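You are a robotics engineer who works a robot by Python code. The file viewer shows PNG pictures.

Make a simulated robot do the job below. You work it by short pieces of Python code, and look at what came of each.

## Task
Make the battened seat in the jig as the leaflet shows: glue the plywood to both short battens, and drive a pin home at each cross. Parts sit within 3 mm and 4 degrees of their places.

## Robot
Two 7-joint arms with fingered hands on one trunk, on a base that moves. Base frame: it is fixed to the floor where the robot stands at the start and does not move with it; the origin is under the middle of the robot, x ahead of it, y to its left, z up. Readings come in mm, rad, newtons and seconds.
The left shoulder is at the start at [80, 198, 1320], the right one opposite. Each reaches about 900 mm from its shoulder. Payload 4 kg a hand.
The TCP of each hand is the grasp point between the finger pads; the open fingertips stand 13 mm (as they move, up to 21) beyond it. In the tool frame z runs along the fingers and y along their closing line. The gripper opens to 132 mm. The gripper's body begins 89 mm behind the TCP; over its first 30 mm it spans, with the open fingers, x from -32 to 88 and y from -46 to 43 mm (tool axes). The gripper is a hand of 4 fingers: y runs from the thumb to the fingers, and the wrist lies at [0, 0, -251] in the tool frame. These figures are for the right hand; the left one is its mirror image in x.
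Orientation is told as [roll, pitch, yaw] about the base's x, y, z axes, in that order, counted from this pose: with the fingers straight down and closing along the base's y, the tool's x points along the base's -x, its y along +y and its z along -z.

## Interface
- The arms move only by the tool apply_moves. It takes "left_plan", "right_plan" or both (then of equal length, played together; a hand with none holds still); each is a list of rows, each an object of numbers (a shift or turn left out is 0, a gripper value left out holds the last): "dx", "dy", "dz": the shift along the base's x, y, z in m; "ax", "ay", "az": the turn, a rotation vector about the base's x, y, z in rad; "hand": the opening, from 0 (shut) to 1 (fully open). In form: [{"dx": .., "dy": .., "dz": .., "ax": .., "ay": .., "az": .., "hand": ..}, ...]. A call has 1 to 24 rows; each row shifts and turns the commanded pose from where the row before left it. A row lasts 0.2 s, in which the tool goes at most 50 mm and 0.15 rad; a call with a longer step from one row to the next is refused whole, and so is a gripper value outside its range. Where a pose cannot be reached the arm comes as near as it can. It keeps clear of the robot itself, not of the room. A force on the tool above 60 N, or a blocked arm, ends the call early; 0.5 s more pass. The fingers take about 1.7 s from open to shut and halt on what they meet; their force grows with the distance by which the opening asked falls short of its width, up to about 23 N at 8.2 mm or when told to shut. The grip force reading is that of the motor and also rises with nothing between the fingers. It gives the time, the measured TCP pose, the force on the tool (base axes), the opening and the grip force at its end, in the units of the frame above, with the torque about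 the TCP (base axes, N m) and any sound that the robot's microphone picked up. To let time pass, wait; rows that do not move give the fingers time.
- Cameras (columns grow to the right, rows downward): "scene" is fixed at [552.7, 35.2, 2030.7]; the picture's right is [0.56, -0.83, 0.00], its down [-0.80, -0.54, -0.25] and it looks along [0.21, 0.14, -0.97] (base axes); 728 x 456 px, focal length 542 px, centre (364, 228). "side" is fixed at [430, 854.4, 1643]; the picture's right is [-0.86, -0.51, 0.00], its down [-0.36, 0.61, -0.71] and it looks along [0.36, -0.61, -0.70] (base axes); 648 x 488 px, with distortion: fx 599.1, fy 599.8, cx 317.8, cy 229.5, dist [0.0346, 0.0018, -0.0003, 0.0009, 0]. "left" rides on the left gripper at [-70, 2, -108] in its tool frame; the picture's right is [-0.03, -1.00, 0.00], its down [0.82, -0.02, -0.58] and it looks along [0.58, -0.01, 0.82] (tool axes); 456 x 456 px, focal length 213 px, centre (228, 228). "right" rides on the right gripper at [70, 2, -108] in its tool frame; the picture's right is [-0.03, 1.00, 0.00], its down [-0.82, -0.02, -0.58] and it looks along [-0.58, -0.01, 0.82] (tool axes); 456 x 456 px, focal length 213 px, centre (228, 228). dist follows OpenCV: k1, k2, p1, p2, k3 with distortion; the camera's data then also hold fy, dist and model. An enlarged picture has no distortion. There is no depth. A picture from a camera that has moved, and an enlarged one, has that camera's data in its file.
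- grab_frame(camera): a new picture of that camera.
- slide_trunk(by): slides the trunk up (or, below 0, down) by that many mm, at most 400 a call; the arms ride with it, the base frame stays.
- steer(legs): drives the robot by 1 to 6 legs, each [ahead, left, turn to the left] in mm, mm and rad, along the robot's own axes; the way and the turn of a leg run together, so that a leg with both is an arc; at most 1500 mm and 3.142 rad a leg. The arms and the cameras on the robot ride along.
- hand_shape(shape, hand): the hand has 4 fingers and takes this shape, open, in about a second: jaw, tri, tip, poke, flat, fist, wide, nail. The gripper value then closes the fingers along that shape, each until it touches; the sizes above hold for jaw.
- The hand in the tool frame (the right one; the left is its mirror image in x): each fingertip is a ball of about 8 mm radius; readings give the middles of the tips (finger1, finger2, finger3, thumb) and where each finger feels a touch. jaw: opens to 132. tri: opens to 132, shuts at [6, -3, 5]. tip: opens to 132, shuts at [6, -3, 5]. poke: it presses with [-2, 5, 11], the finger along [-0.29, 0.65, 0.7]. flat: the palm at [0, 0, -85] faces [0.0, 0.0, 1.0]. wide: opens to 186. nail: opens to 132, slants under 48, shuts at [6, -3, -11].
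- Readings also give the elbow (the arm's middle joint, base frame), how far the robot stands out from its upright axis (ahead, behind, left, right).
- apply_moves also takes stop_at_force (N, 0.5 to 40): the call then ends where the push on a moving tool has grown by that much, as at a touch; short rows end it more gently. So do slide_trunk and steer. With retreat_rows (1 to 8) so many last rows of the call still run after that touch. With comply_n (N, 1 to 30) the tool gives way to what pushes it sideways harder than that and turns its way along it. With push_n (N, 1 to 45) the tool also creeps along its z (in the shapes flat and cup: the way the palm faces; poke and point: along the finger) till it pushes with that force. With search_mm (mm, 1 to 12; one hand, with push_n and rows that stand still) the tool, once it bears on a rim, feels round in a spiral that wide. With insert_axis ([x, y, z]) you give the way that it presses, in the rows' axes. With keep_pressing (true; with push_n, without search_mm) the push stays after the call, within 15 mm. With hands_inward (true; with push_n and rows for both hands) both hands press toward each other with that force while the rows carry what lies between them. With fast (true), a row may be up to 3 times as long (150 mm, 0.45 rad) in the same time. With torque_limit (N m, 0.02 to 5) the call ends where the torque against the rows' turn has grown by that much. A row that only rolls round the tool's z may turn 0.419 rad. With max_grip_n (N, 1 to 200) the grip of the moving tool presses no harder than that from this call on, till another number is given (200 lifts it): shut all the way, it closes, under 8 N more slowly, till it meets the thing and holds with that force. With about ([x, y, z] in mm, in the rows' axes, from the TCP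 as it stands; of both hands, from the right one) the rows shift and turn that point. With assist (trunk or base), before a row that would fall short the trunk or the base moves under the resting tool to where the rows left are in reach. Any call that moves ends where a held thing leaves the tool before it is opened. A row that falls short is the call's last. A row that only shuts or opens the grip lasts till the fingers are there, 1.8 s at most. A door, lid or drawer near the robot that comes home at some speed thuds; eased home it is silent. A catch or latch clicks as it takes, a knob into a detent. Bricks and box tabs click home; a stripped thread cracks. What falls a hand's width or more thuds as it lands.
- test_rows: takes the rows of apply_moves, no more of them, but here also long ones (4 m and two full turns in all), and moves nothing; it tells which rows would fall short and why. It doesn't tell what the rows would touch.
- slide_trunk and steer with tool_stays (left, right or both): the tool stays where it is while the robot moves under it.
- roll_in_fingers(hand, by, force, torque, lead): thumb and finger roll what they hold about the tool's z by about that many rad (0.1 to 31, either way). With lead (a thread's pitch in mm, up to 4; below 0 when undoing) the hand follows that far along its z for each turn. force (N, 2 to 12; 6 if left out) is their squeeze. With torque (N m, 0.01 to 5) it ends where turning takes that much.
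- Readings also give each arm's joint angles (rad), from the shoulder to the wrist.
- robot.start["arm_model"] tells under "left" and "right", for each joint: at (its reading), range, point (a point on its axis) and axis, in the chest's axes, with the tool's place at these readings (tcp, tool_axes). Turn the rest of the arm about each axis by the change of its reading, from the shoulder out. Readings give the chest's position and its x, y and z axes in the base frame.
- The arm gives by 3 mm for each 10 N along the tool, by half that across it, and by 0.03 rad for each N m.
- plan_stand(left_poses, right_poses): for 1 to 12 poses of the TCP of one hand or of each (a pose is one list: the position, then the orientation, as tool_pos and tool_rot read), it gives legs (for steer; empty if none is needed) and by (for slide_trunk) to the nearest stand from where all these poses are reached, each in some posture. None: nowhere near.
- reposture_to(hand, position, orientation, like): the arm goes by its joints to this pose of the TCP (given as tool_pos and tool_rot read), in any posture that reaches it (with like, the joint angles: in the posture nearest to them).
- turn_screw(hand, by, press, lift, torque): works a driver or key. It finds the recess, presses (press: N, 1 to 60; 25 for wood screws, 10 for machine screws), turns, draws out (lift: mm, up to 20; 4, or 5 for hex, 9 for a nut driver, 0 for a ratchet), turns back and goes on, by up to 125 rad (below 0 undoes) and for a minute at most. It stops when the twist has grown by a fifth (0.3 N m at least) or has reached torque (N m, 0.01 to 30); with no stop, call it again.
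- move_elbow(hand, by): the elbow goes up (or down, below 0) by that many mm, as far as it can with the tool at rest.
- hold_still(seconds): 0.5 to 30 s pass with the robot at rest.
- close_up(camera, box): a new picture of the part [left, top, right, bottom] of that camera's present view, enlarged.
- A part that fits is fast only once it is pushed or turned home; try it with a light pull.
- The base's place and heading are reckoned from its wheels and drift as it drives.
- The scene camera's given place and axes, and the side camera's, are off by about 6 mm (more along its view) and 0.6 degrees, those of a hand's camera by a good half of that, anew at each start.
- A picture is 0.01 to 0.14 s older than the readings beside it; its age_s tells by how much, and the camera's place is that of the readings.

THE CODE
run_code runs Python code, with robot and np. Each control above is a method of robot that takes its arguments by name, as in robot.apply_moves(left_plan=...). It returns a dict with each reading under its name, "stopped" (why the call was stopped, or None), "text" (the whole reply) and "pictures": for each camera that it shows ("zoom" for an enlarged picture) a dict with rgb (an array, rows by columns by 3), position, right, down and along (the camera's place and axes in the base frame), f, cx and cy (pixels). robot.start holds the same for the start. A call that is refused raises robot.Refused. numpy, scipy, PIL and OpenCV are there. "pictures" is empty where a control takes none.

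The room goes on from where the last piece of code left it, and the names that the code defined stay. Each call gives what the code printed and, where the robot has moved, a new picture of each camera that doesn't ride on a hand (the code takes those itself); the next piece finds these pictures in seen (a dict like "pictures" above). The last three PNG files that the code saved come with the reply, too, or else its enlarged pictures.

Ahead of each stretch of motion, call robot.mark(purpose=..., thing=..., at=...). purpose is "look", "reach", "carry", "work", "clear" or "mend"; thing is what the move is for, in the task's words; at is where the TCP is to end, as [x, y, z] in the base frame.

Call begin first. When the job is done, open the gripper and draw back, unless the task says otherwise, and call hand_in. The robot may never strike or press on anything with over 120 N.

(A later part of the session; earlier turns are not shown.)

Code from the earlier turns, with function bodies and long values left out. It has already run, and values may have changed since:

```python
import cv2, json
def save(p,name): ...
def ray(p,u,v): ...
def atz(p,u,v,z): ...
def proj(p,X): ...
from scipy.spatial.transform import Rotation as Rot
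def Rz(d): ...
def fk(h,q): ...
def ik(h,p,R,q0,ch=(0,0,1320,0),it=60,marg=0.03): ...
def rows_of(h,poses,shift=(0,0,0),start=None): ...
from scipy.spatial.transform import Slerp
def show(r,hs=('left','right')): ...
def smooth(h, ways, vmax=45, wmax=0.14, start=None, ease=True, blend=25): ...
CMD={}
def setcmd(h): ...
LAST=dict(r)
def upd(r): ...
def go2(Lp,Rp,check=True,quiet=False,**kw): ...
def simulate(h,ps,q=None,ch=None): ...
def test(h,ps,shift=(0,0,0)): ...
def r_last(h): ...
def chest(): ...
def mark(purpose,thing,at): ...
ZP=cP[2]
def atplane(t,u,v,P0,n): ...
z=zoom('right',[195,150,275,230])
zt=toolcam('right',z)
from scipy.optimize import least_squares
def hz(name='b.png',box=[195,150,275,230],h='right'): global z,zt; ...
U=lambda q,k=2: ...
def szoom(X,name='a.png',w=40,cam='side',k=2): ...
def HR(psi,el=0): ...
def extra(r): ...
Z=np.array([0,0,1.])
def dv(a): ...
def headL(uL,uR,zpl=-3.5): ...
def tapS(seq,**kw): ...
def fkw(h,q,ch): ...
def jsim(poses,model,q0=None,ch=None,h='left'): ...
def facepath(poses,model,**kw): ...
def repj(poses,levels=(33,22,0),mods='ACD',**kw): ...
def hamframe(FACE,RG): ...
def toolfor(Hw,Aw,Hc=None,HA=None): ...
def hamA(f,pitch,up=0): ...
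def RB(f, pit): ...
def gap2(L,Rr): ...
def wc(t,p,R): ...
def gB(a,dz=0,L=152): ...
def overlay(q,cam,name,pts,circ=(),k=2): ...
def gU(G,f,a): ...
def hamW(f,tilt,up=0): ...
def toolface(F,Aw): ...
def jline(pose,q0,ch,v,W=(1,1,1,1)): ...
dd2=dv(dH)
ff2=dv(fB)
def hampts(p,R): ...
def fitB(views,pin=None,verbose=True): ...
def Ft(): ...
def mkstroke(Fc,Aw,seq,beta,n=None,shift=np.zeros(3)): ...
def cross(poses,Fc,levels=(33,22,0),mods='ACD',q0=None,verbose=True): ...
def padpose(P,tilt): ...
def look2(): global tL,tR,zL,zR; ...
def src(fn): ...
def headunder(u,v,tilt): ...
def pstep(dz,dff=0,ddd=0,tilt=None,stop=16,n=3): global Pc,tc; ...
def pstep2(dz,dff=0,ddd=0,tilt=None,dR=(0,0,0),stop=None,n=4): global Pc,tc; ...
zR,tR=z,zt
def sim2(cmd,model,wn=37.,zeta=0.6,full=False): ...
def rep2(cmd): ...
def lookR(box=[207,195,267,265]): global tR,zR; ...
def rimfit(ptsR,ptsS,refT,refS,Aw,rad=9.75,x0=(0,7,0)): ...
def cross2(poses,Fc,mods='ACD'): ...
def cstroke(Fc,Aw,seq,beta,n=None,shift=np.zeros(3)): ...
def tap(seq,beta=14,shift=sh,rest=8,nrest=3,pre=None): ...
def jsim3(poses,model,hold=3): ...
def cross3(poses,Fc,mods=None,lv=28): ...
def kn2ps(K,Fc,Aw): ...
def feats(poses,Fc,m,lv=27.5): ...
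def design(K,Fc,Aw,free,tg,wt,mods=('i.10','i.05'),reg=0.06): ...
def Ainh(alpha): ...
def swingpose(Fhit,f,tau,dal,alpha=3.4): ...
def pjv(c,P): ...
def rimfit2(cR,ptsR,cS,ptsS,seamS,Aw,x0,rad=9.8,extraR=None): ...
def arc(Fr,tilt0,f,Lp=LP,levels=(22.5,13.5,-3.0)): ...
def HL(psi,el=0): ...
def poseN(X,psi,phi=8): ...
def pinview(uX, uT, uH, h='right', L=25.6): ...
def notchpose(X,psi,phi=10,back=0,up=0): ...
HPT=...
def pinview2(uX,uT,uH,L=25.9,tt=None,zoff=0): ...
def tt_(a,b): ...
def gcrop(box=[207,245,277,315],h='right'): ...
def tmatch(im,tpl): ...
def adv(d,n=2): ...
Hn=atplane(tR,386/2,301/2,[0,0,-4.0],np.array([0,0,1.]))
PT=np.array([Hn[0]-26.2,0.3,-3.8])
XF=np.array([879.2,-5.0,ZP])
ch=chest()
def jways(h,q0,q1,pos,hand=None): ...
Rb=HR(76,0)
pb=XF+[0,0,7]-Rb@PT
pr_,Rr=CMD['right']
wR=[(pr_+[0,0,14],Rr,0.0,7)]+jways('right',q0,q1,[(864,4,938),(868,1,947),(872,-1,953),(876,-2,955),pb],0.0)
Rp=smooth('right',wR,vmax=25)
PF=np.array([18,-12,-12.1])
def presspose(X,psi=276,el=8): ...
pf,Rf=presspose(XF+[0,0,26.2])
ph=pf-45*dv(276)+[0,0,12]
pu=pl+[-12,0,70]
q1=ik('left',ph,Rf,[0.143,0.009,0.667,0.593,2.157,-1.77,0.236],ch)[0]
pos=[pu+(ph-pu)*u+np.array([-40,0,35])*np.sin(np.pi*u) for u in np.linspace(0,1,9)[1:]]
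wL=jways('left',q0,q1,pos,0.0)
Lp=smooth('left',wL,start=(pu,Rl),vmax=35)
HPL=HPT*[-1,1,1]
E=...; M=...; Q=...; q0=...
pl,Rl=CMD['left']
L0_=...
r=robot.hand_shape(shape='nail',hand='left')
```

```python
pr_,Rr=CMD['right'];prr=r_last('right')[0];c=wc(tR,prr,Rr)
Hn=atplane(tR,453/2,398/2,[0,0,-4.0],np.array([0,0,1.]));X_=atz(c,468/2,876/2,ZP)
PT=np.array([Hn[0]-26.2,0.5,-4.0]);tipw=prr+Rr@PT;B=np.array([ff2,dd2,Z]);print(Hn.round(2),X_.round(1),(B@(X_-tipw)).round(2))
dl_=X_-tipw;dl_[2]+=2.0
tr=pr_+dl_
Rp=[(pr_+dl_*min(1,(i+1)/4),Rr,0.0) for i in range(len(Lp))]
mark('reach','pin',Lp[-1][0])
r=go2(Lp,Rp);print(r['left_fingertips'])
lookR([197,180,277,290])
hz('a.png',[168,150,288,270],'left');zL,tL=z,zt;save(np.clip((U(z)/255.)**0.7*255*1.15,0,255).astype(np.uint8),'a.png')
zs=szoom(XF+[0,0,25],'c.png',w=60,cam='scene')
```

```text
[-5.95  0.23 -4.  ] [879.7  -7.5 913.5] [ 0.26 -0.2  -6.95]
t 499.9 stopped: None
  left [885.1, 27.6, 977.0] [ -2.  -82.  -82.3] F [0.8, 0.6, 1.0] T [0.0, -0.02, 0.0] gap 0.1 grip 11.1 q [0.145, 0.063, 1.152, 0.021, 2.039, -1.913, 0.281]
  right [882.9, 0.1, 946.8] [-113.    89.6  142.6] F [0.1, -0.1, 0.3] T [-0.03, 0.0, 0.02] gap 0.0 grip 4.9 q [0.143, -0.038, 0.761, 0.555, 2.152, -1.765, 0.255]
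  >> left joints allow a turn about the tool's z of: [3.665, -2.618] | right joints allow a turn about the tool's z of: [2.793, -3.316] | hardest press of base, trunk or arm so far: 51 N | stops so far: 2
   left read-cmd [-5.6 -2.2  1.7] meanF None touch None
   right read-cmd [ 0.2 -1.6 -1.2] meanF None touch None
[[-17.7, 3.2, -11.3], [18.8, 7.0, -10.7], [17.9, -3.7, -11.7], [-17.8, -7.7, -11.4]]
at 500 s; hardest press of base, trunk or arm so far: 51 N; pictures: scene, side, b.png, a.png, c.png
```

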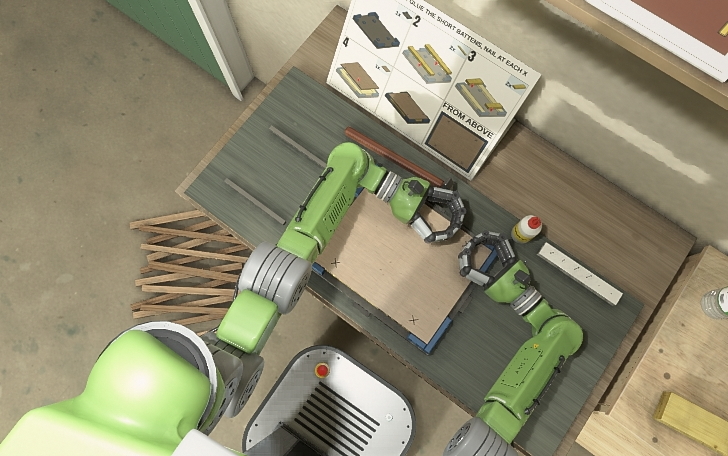

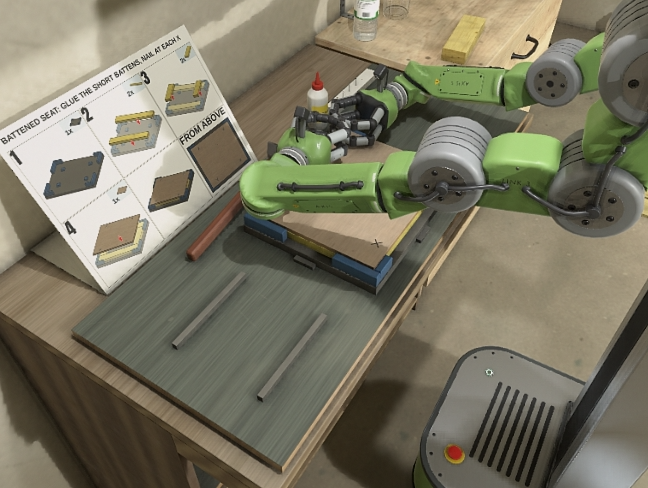

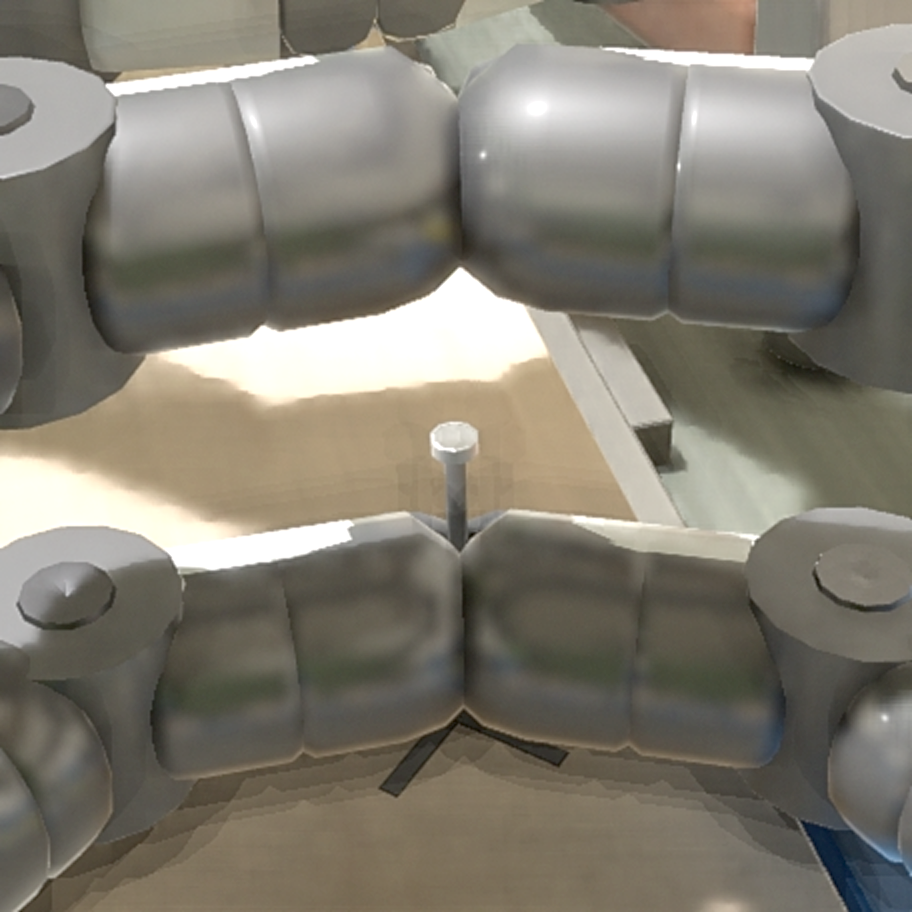

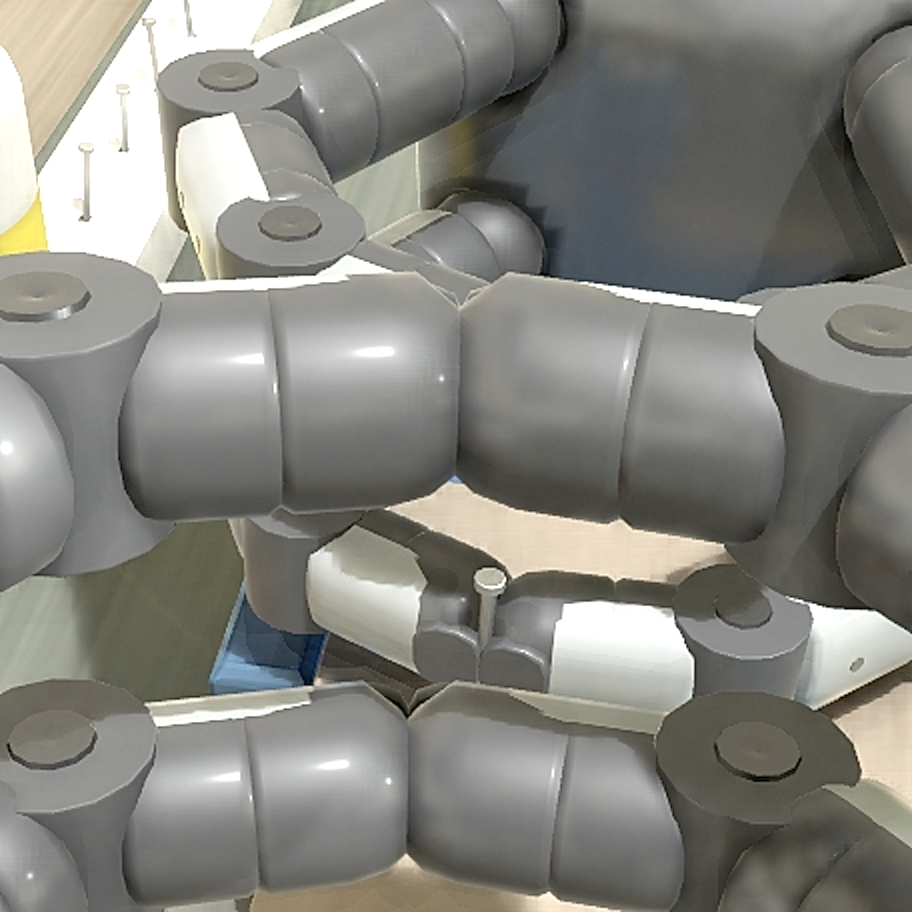

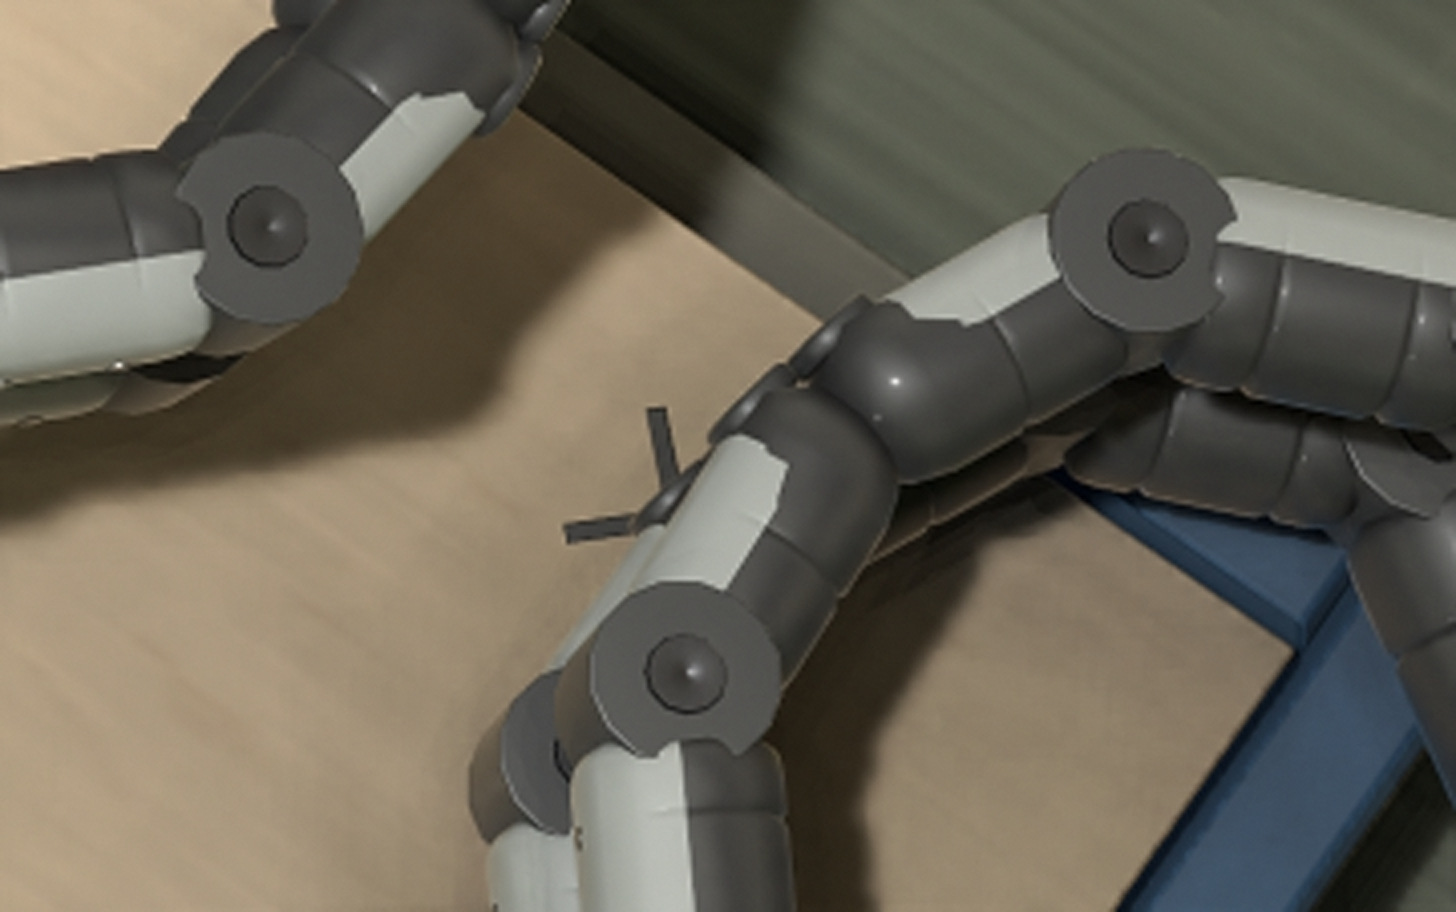

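```python
pl,Rl=CMD['left'];plr=r_last('left')[0];pr_,Rr=CMD['right']
cL=wc(tL,plr,Rl);Hw=atz(cL,490/2,578/2,ZP+26.2+1.5);print('head by left cam',Hw.round(1),'in left tool',(Rl.T@(Hw-plr)).round(1))
PF=np.array([18,-10,-12.5])
dl_=Hw+[0,0,-1.5+7.5+2.0]-(plr+Rl@PF)-14*dv(276);print(dl_.round(1))
tl=pl+dl_;tr=pr_+[0,0,-3.0]
Lp=smooth('left',[(pl+dl_*[.5,.5,1],Rl,0.0),(tl,Rl,0.0)],vmax=9);Lp+=[Lp[-1]]*2
Rp=[(pr_+(tr-pr_)*min(1,(i+1)/4),Rr,0.0) for i in range(len(Lp))]
mark('reach','pin',tl)
r=go2(Lp,Rp,check=False)
def lookL(box=[183,185,263,265],name='a.png'):
    global zL,tL
    hz(name,box,'left');zL,tL=z,zt;save(np.clip((U(z)/255.)**0.7*255*1.15,0,255).astype(np.uint8),name)
lookR([197,185,277,285]);lookL([183,175,283,275])
```

```text
head by left cam [878.9  -6.2 941.2] in left tool [31.3 -6.7 34.8]
[  6.6 -30.4 -11.7]
t 501.4 stopped: None
  left [891.8, -1.5, 965.2] [ -1.  -81.8 -83.1] F [0.4, 0.4, 0.6] T [0.03, -0.01, -0.02] gap 0.1 grip 11.2 q [0.077, 0.08, 1.07, 0.096, 2.018, -1.826, 0.255]
  right [881.5, -0.9, 944.0] [-113.3   89.6  142.4] F [-0.5, -0.1, -0.3] T [0.0, 0.02, -0.01] gap 0.0 grip 5.3 q [0.141, -0.044, 0.782, 0.532, 2.154, -1.763, 0.25]
  >> left joints allow a turn about the tool's z of: [3.491, -2.793] | right joints allow a turn about the tool's z of: [2.793, -3.316] | hardest press of base, trunk or arm so far: 51 N | stops so far: 2
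   left read-cmd [-5.4 -0.9  1.6] meanF [-0.18, 0.17, -0.58] touch None
   right read-cmd [-1.2 -2.6 -1. ] meanF [0.35, 0.2, 0.19] touch None
at 502 s; hardest press of base, trunk or arm so far: 51 N; pictures: scene, side, b.png, a.png
```

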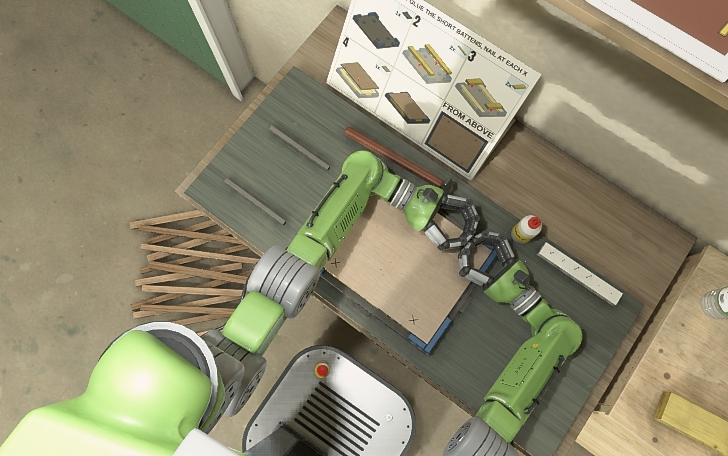

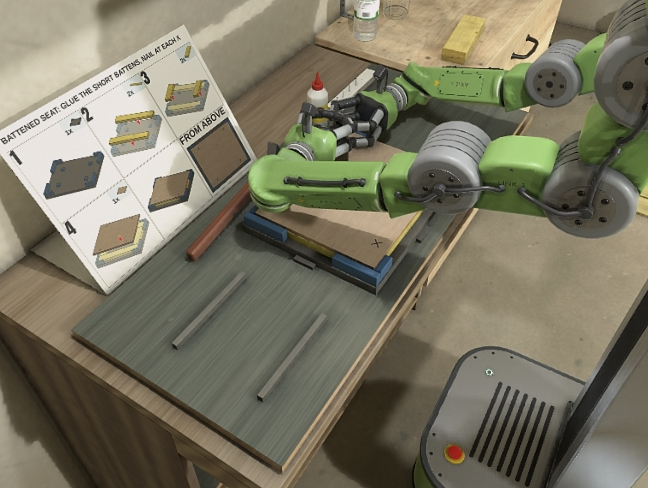

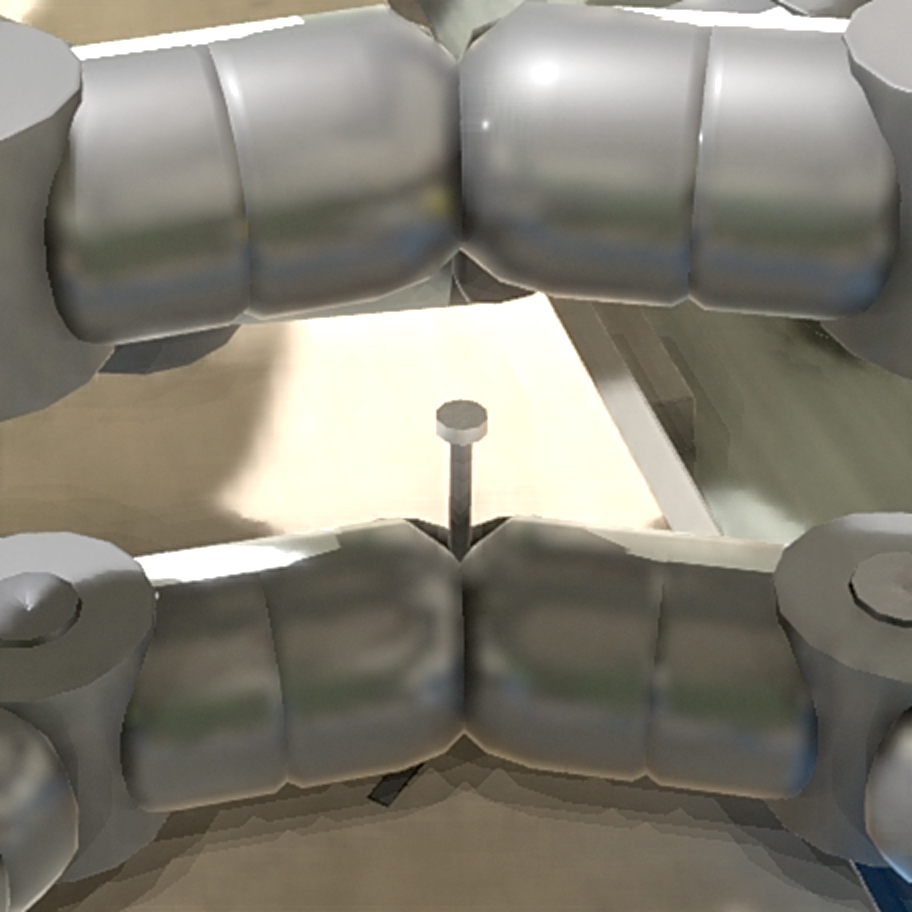

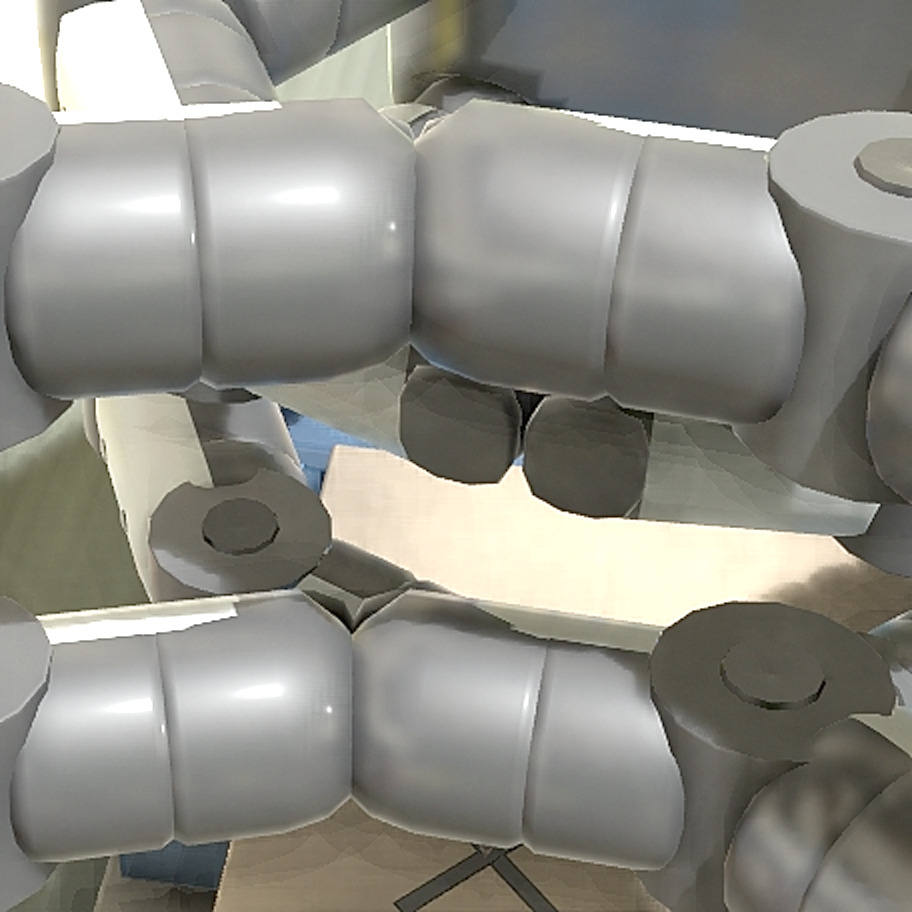

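```python
def relLR(uHead,uSil,uTip,verbose=True):
    """left finger axis point PF relative to the pin's head top (ff,dd,z); right cam: head, lower outline of the finger; left cam: tip"""
    Rl=r_last('left')[1];Rr=CMD['right'][1]
    Hn=atplane(tR,uHead[0]/2,uHead[1]/2,[0,0,-4.0],np.array([0,0,1.]))
    cR=wc(tR,-Rr@Hn,Rr);o,d=ray(cR,uSil[0]/2,uSil[1]/2);d=d/np.linalg.norm(d)
    ax=Rl@np.array([0,-np.cos(.17),-np.sin(.17)])
    def f(x):
        cL=wc(tL,x-Rl@PF,Rl);e=(np.array(proj(cL,np.array([0,0,-26.2])))*2-uTip)/14
        n=np.cross(d,ax);n/=np.linalg.norm(n);n*=np.sign(n[2]);return np.r_[e,(x-o)@n-7.5]
    s=least_squares(f,np.array([0,10,9.]));v=B@s.x
    if verbose: print('head in right tool',Hn.round(2),'PF-head (ff,dd,z)',v.round(2),'res',s.fun.round(2))
    return s.x
xr=relLR((461,415),(461,305),(492,852))
print('by readings',(B@(r_last('left')[0]+CMD['left'][1]@PF-Hw+[0,0,1.5])).round(2))
```

```text
head in right tool [-4.33  0.71 -4.  ] PF-head (ff,dd,z) [-4.1  12.47  8.94] res [ 0. -0.  0.]
by readings [-4.93 14.52  9.41]
at 502 s; hardest press of base, trunk or arm so far: 51 N; pictures: none, as the robot has not moved
```

```python
def step2(dl=(0,0,0),dr=(0,0,0),n=3,still=3,stop=None,look=True):
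    pl,Rl=CMD['left'];pr_,Rr=CMD['right'];a=np.array(dl,float)@B;b=np.array(dr,float)@B
    al=list(np.arange(1,n+1)/n)+[1]*still
    Lp=[(pl+a*u,Rl) for u in al];Rp=[(pr_+b*u,Rr) for u in al]
    kw={} if stop is None else dict(stop_at_force=stop)
    r=robot.apply_moves(left_plan=rows_of('left',Lp),right_plan=rows_of('right',Rp),**kw);upd(r)
    if r['stopped']: print('STOPPED',r['stopped']);setcmd('left');setcmd('right')
    else: CMD['left']=Lp[-1];CMD['right']=Rp[-1]
    fl=B@np.array(r.get('left_mean force') or r['left_contact_force']);fr=B@np.array(r.get('right_mean force') or r['right_contact_force'])
    print('L',(B@(r_last('left')[0]-L00)).round(1),'F',fl.round(1),'T',r['left_torque'],'rot',np.degrees(Rot.from_matrix(r_last('left')[1]@Rl.T).as_rotvec()).round(1),'| R',(B@(r_last('right')[0]-R00)).round(1),'F',fr.round(1),'chest',np.round(chest()[:3],1))
    print('   touch',r.get('left_touch'),r.get('right_touch'),r['left_fingertips'][2],[l for l in extra(r) if 'sound' in l or 'heard' in l])
    if look: lookR([207,200,267,275])
    return r,fl,fr
L00=r_last('left')[0];R00=r_last('right')[0]
mark('work','pin',CMD['left'][0]+np.array([3.3,-12.7,-4.0])@B)
step2((3.3,-12.7,-0.6),n=4,still=2,look=False)
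step2((0,0,-4.0),n=2)
lookL([183,175,283,275])
```

```text
L [  3.8 -11.4  -0.6] F [-0.1  0.1  0.3] T [0.03, -0.01, -0.01] rot [ 0.2  0.2 -0.2] | R [-0.1 -0.1 -0.1] F [-0.1 -0.5  0.2] chest [ 328.3    6.2 1332.3]
   touch [None, None, [11.1, -26.1, -11.2], None] None [17.9, -3.7, -11.7] []
L [  3.3 -13.4  -1.3] F [-0.2  0.3  3.6] T [0.06, 0.02, -0.01] rot [ 0.1  0.1 -0.1] | R [-0.2 -0.1 -0.2] F [ 0.6 -0.1 -0.8] chest [ 328.     6.2 1332.4]
   touch None None [17.9, -3.7, -11.7] []
at 504 s; hardest press of base, trunk or arm so far: 51 N; pictures: scene, side, b.png, a.png
```

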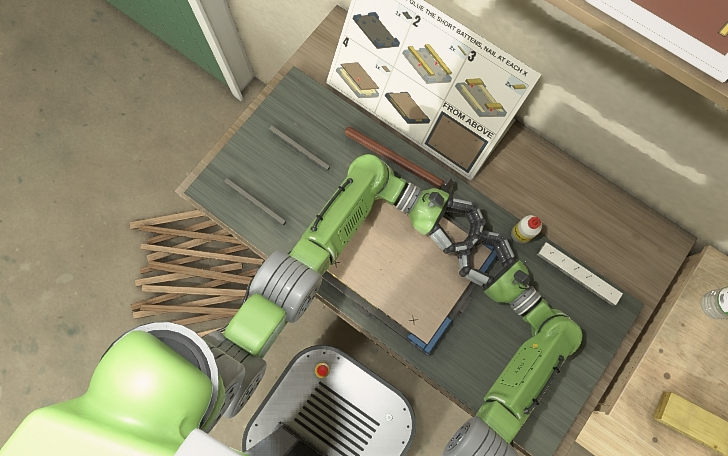

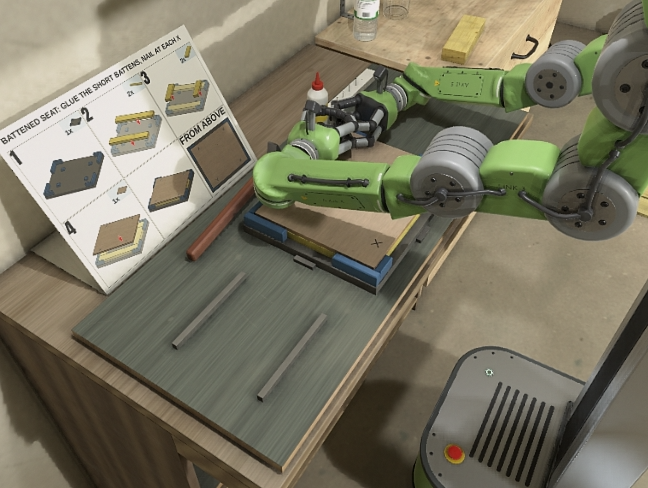

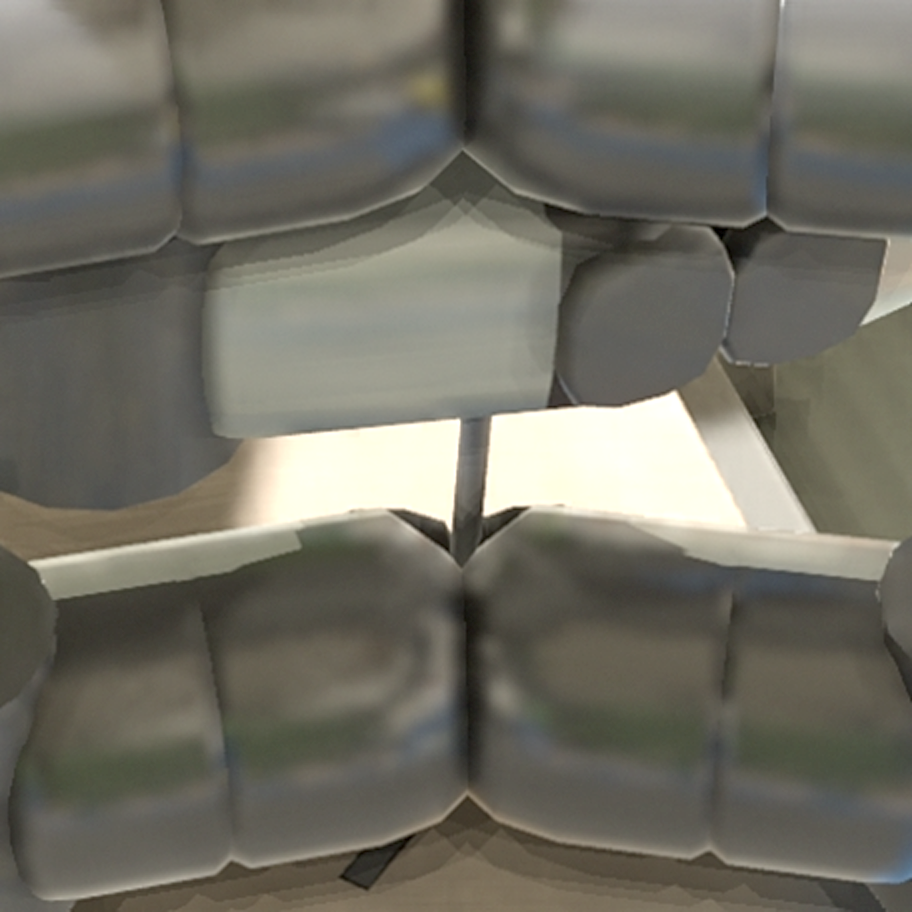

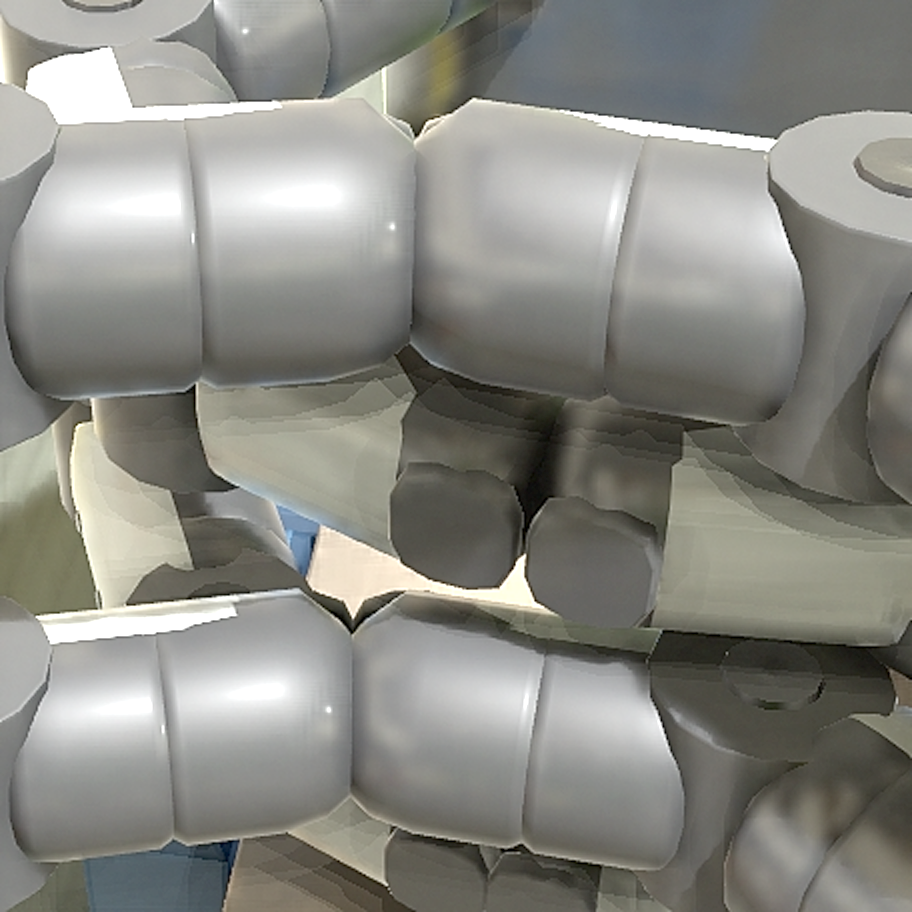

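```python
def shank(im=None,ya=435,yb=505):
    g=cv2.cvtColor(U(zR),cv2.COLOR_RGB2GRAY).astype(float);xs=[]
    for y in range(ya,yb,4):
        row_=g[y,410:530];bg=np.median(np.r_[row_[:15],row_[-15:]]);w=np.clip(bg-row_-20,0,None)>0
        idx=np.where(w)[0];xs.append((y,410+(idx.min()+idx.max())/2 if len(idx) else np.nan))
    a=np.array(xs);a=a[~np.isnan(a[:,1])];k=np.polyfit(a[:,0],a[:,1],1)
    lean=(np.degrees(-k[0])+2.3)*0.82;print('shank x',round(np.polyval(k,470),1),'lean ff',round(lean,1));return lean
shank()
step2((-1.8,0.3,0),(-0.6,0,0),n=2,still=1,look=False)
step2((-1.5,0,-8.0),n=4);shank()
```

```text
shank x 471.5 lean ff 6.0
L [  2.2 -12.2  -0.9] F [0.1 0.7 3.4] T [0.04, 0.03, 0.01] rot [ 0.1  0.1 -0.1] | R [ 0.1  1.1 -0.5] F [-1.9  0.5  0.4] chest [ 327.3    4.7 1329.9]
   touch None None [17.9, -3.7, -11.7] []
L [  1.1 -11.   -9.6] F [-0.6  4.1  5.2] T [0.06, 0.06, -0.01] rot [ 0.2  0.2 -0.1] | R [1.7 0.9 0.3] F [ 0.8 -4.  -1.8] chest [ 327.6    4.4 1330. ]
   touch [None, None, None, [-11.8, -29.1, -10.3]] [None, [-17.5, -0.1, -6.1], [-20.2, -1.2, -5.3], None] [17.9, -3.7, -11.7] []
shank x 478.2 lean ff 24.6
at 507 s; hardest press of base, trunk or arm so far: 51 N; pictures: scene, side, b.png
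```

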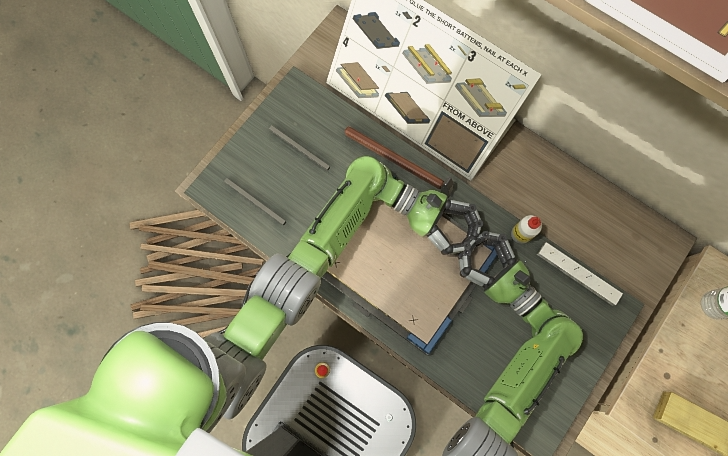

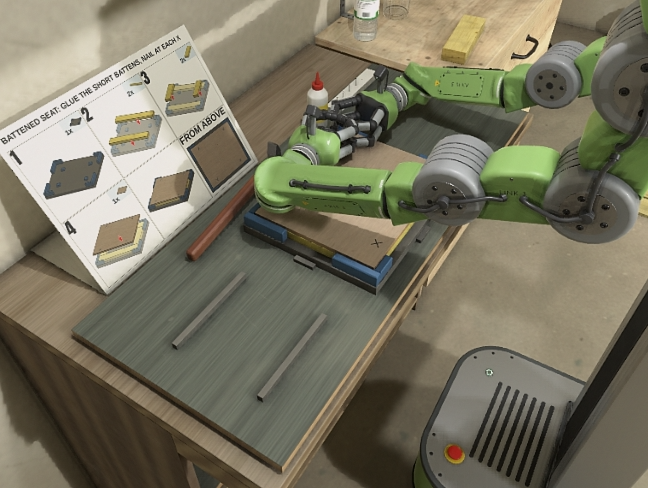

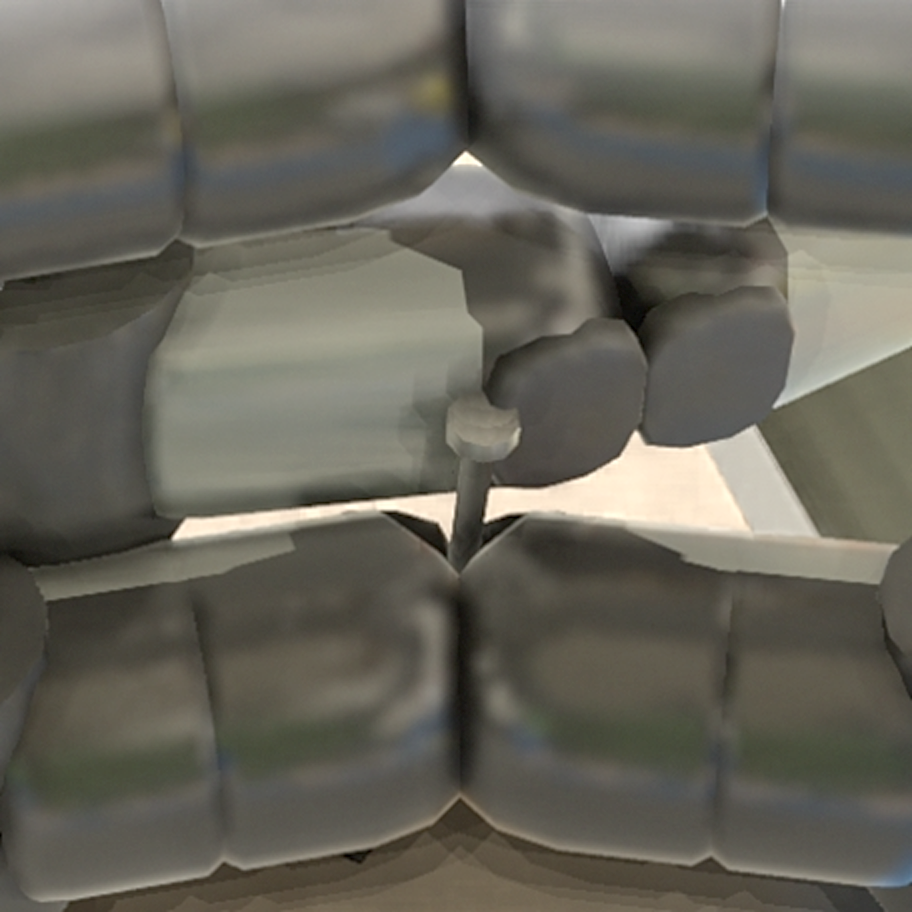

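```python
mark('mend','pin',CMD['left'][0]+[0,0,13])
step2((0,1.5,5.0),n=2,still=0,look=False)
step2((0,0.5,7.3),n=2,still=2)
lookL([183,175,283,275])
```

```text
L [  0.2 -10.2  -6.9] F [0.2 1.9 0.8] T [0.05, 0.0, 0.01] rot [ 0.2  0.2 -0.1] | R [ 0.4  0.5 -0.1] F [ 0.  -2.7  0.2] chest [ 328.4    6.1 1328. ]
   touch None [None, [-16.9, 0.1, -5.2], [-19.0, -1.0, -5.3], None] [17.9, -3.7, -11.7] []
L [ -0.2 -11.8   0.4] F [-0.3 -0.   0.1] T [0.0, 0.02, 0.04] rot [ 0.   0.2 -0. ] | R [0.6 2.1 0.8] F [-0.  -0.1  0. ] chest [ 328.5    6.1 1328. ]
   touch None [None, [-19.2, 0.0, -4.1], [-20.4, -1.2, -3.8], None] [17.9, -3.7, -11.7] []
at 508 s; hardest press of base, trunk or arm so far: 51 N; pictures: scene, side, b.png, a.png
```

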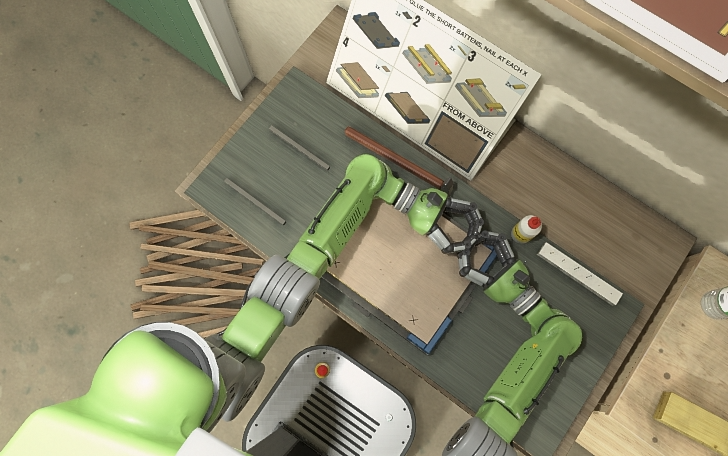

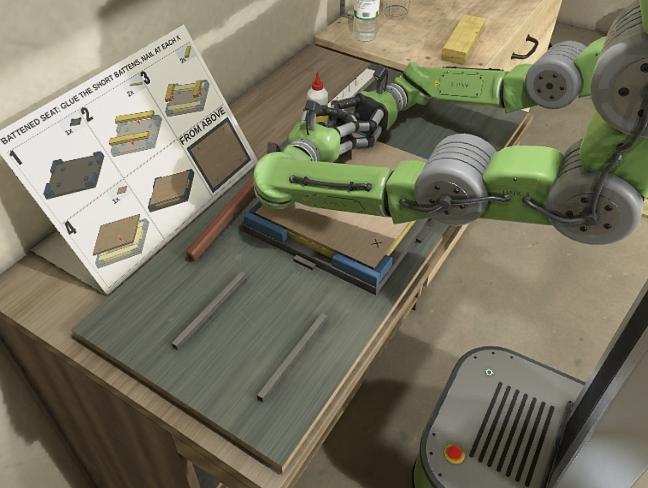

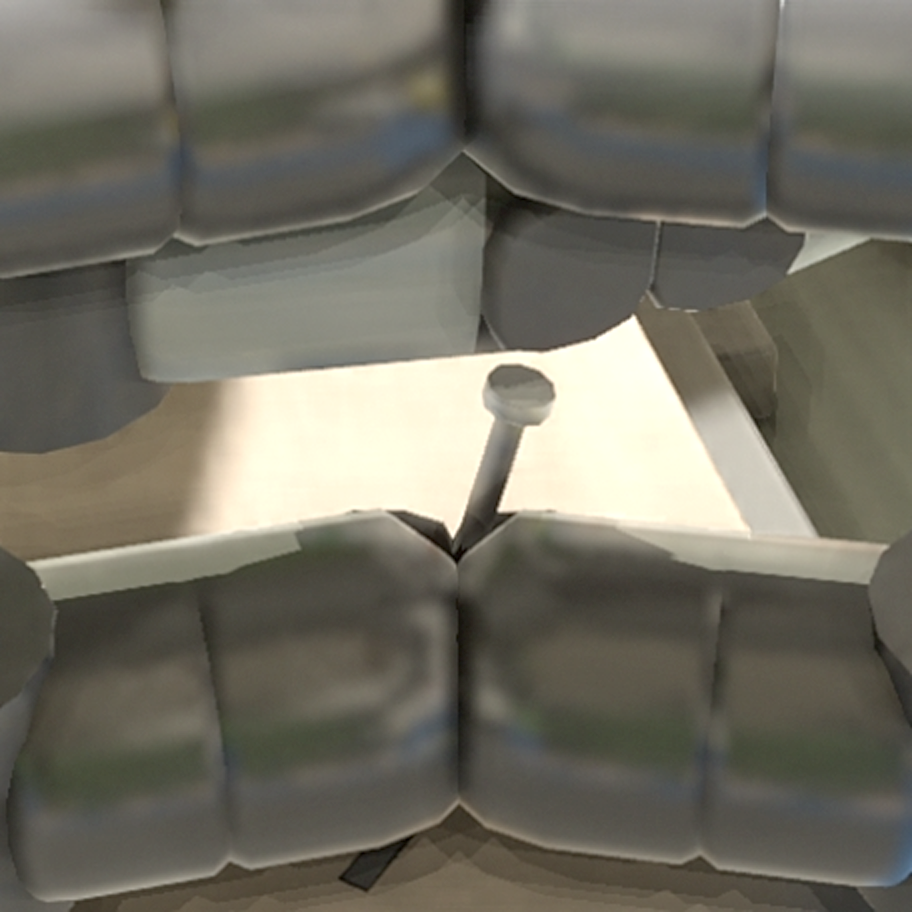

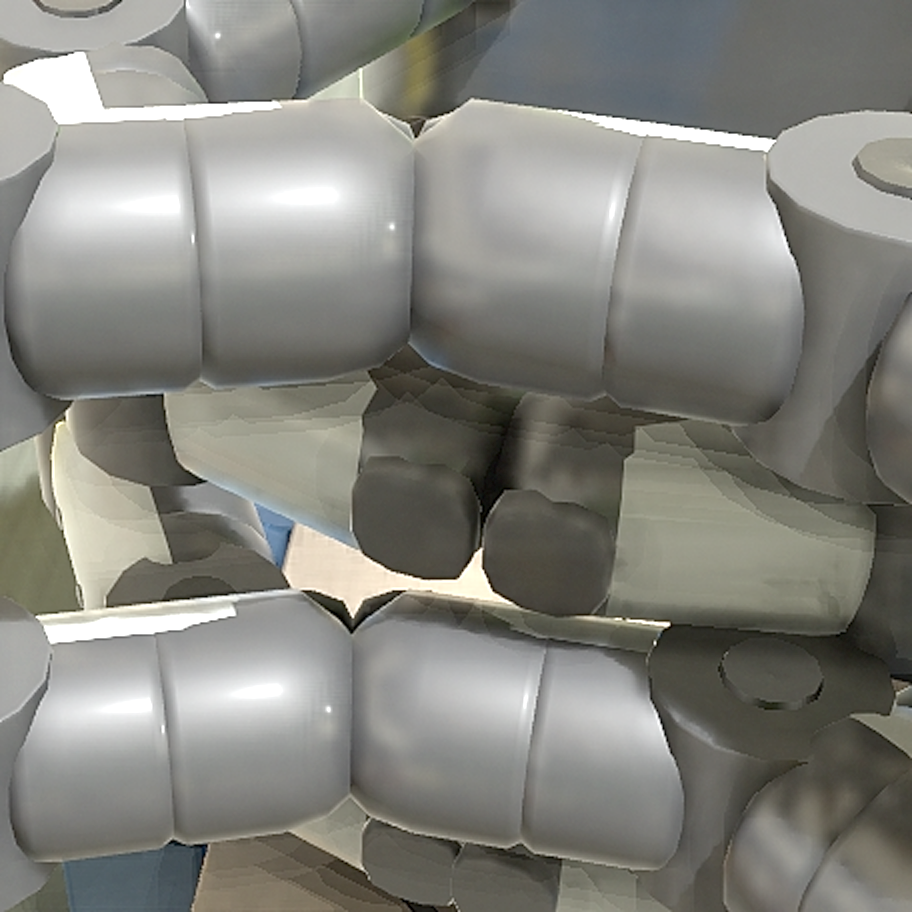

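```python
def relN(uLn,uRn,verbose=True):
    """uLn: middle of the left's lower nails in the right camera; uRn: middle of the right's upper nails in the left camera -> left TCP minus right TCP"""
    Rl=r_last('left')[1];Rr=r_last('right')[1];NL=np.array([18.3,1.6,-2.5]);NR=np.array([17.7,0.3,-2.5])
    def f(x): return np.r_[np.array(proj(wc(tR,np.zeros(3),Rr),x+Rl@NL))*2-uLn,np.array(proj(wc(tL,x,Rl),Rr@NR))*2-uRn]/15
    s=least_squares(f,np.array([10,0,18.]));x=s.x
    pin=Rr@np.array([-4.33,0.4,-4.0]);v=B@(x+Rl@PF-pin)
    if verbose: print('PF-head',v.round(2),'res',s.fun.round(2))
    return v
relN((724,304),(523,545))
mark('mend','pin',CMD['right'][0])
step2((0,0,0),(0,0,-2.6),n=1,still=0,look=False)
step2((0,0,0),(-4.6,0,0),n=3,still=2);shank(ya=440,yb=505)
```

```text
PF-head [-1.8   1.92  7.51] res [ 0.35 -0.08 -0.46 -0.21]
L [ -0.5 -11.9   0.5] F [ 0.7 -0.3  0. ] T [0.0, 0.04, -0.02] rot [0.1 0.1 0. ] | R [ 1.5  1.4 -0.2] F [ 0.2 -0.1  2.7] chest [ 328.1    6.  1328.1]
   touch None [None, [-18.0, 0.5, -4.5], [-19.8, -0.4, -4.1], None] [17.9, -3.7, -11.7] []
L [-0.2 -9.8  0. ] F [-0.  -0.1  0.2] T [0.02, -0.01, 0.01] rot [0.1 0.1 0.1] | R [-2.4  0.7 -1.3] F [ 1.  -0.6  3.1] chest [ 328.3    6.1 1328. ]
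   touch [None, None, [11.0, -27.3, -9.8], None] [None, [-19.2, 0.0, -5.4], [-18.3, -1.0, -4.3], None] [17.9, -3.7, -11.7] []
shank x 441.7 lean ff 0.7
at 510 s; hardest press of base, trunk or arm so far: 51 N; pictures: scene, side, b.png
```

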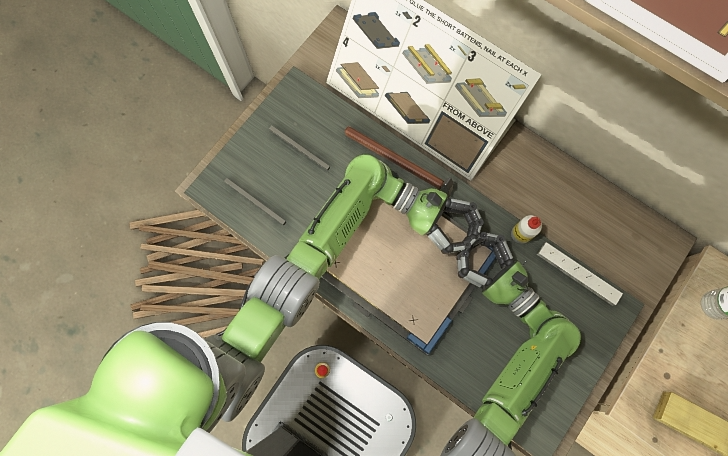

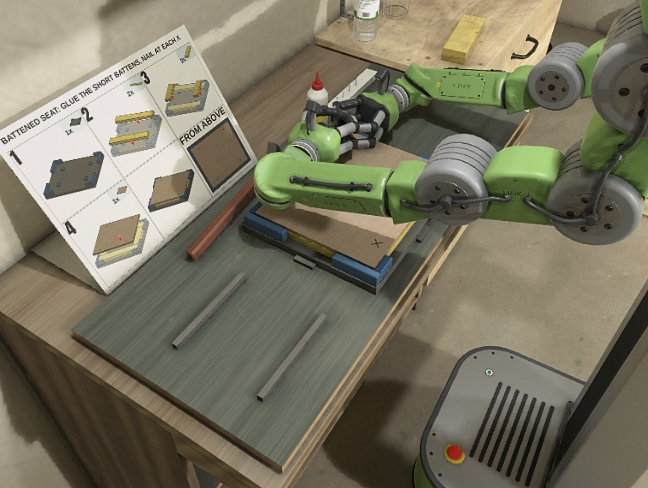

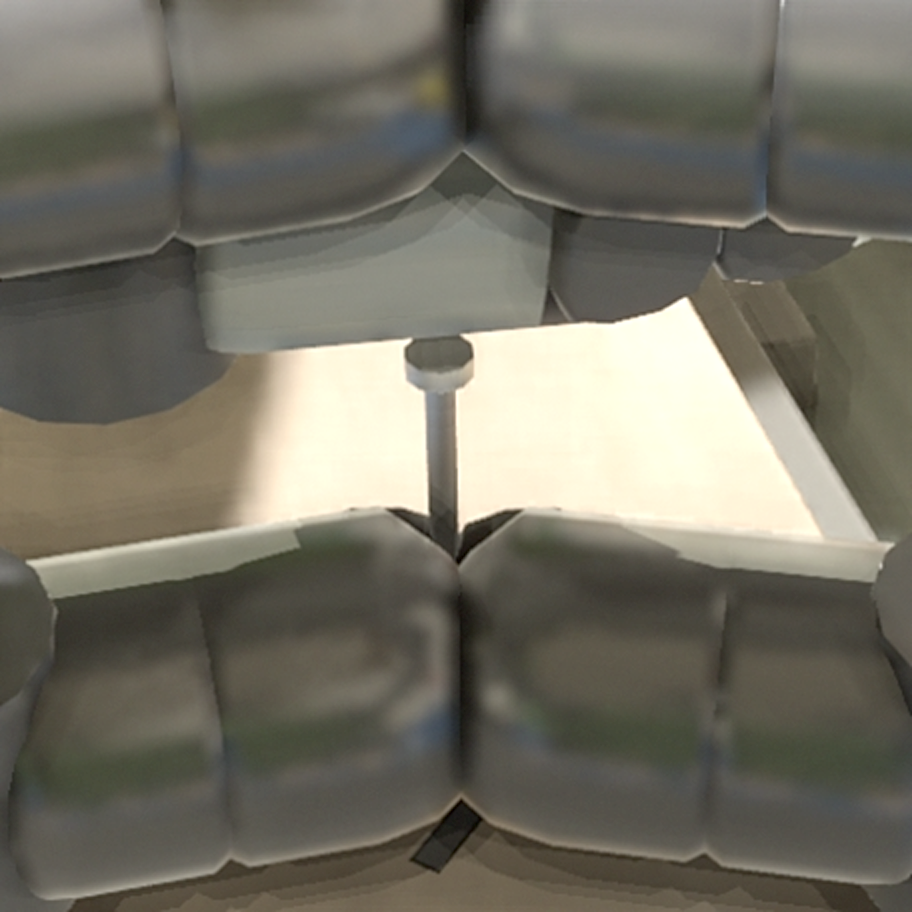

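```python
pl,Rl=CMD['left'];pr_,Rr=CMD['right']
PFo=PF.copy();PF=np.array([18,-12.5,-12.9]);Rn=HL(267,8)
Pw=pl+Rl@PFo                       # old contact point; it is about (-4,+5,+9) from where the head is to stand
sl=Slerp([0,1],Rot.from_matrix([Rl,Rn]));Lp=[];Rp=[]
for u,up,sx in zip([.2,.5,.8,1,1,1,1,1],[2.5,3,3,3,2.5,1.5,1.5,1.5],[0,.3,.7,1,1,1,1,1]):
    R=sl(u).as_matrix();P=Pw+np.array([4.5*u,1.0,up])@B;Lp.append((P-R@(PFo+(PF-PFo)*u),R))
for up,sx in zip([2.5,3.8,3.8,3.8,2.8,1.8,1.6,1.6],[0,.3,.7,1,1,1,1,1]): Rp.append((pr_+np.array([4.4*sx,0,up])@B,Rr))
mark('mend','pin',Rp[-1][0])
r=go2(Lp,Rp);L00=r_last('left')[0];R00=r_last('right')[0]
lookR([207,185,287,275]);lookL([183,175,283,275])
```

```text
t 511.8 stopped: None
  left [894.3, -15.9, 968.0] [  0.5 -82.2 -93.7] F [0.2, -1.2, 1.0] T [-0.03, -0.04, 0.0] gap 0.1 grip 10.8 q [0.045, 0.316, 0.813, 0.131, 2.066, -1.995, 0.332]
  right [881.8, 0.5, 943.0] [-115.2   89.6  140.5] F [0.4, -0.5, 0.2] T [0.0, 0.0, 0.01] gap 0.0 grip 5.5 q [0.143, -0.072, 0.836, 0.515, 2.152, -1.763, 0.258]
  >> left joints allow a turn about the tool's z of: [3.491, -2.618] | right joints allow a turn about the tool's z of: [2.793, -3.316] | hardest press of base, trunk or arm so far: 51 N | stops so far: 2
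   left read-cmd [-5.1 -2.9  3.2] meanF None touch None
   right read-cmd [-0.1 -1.4 -1. ] meanF None touch [None, [-18.4, 0.8, -4.5], [-19.2, -0.7, -4.0], None]
at 512 s; hardest press of base, trunk or arm so far: 51 N; pictures: scene, side, b.png, a.png
```

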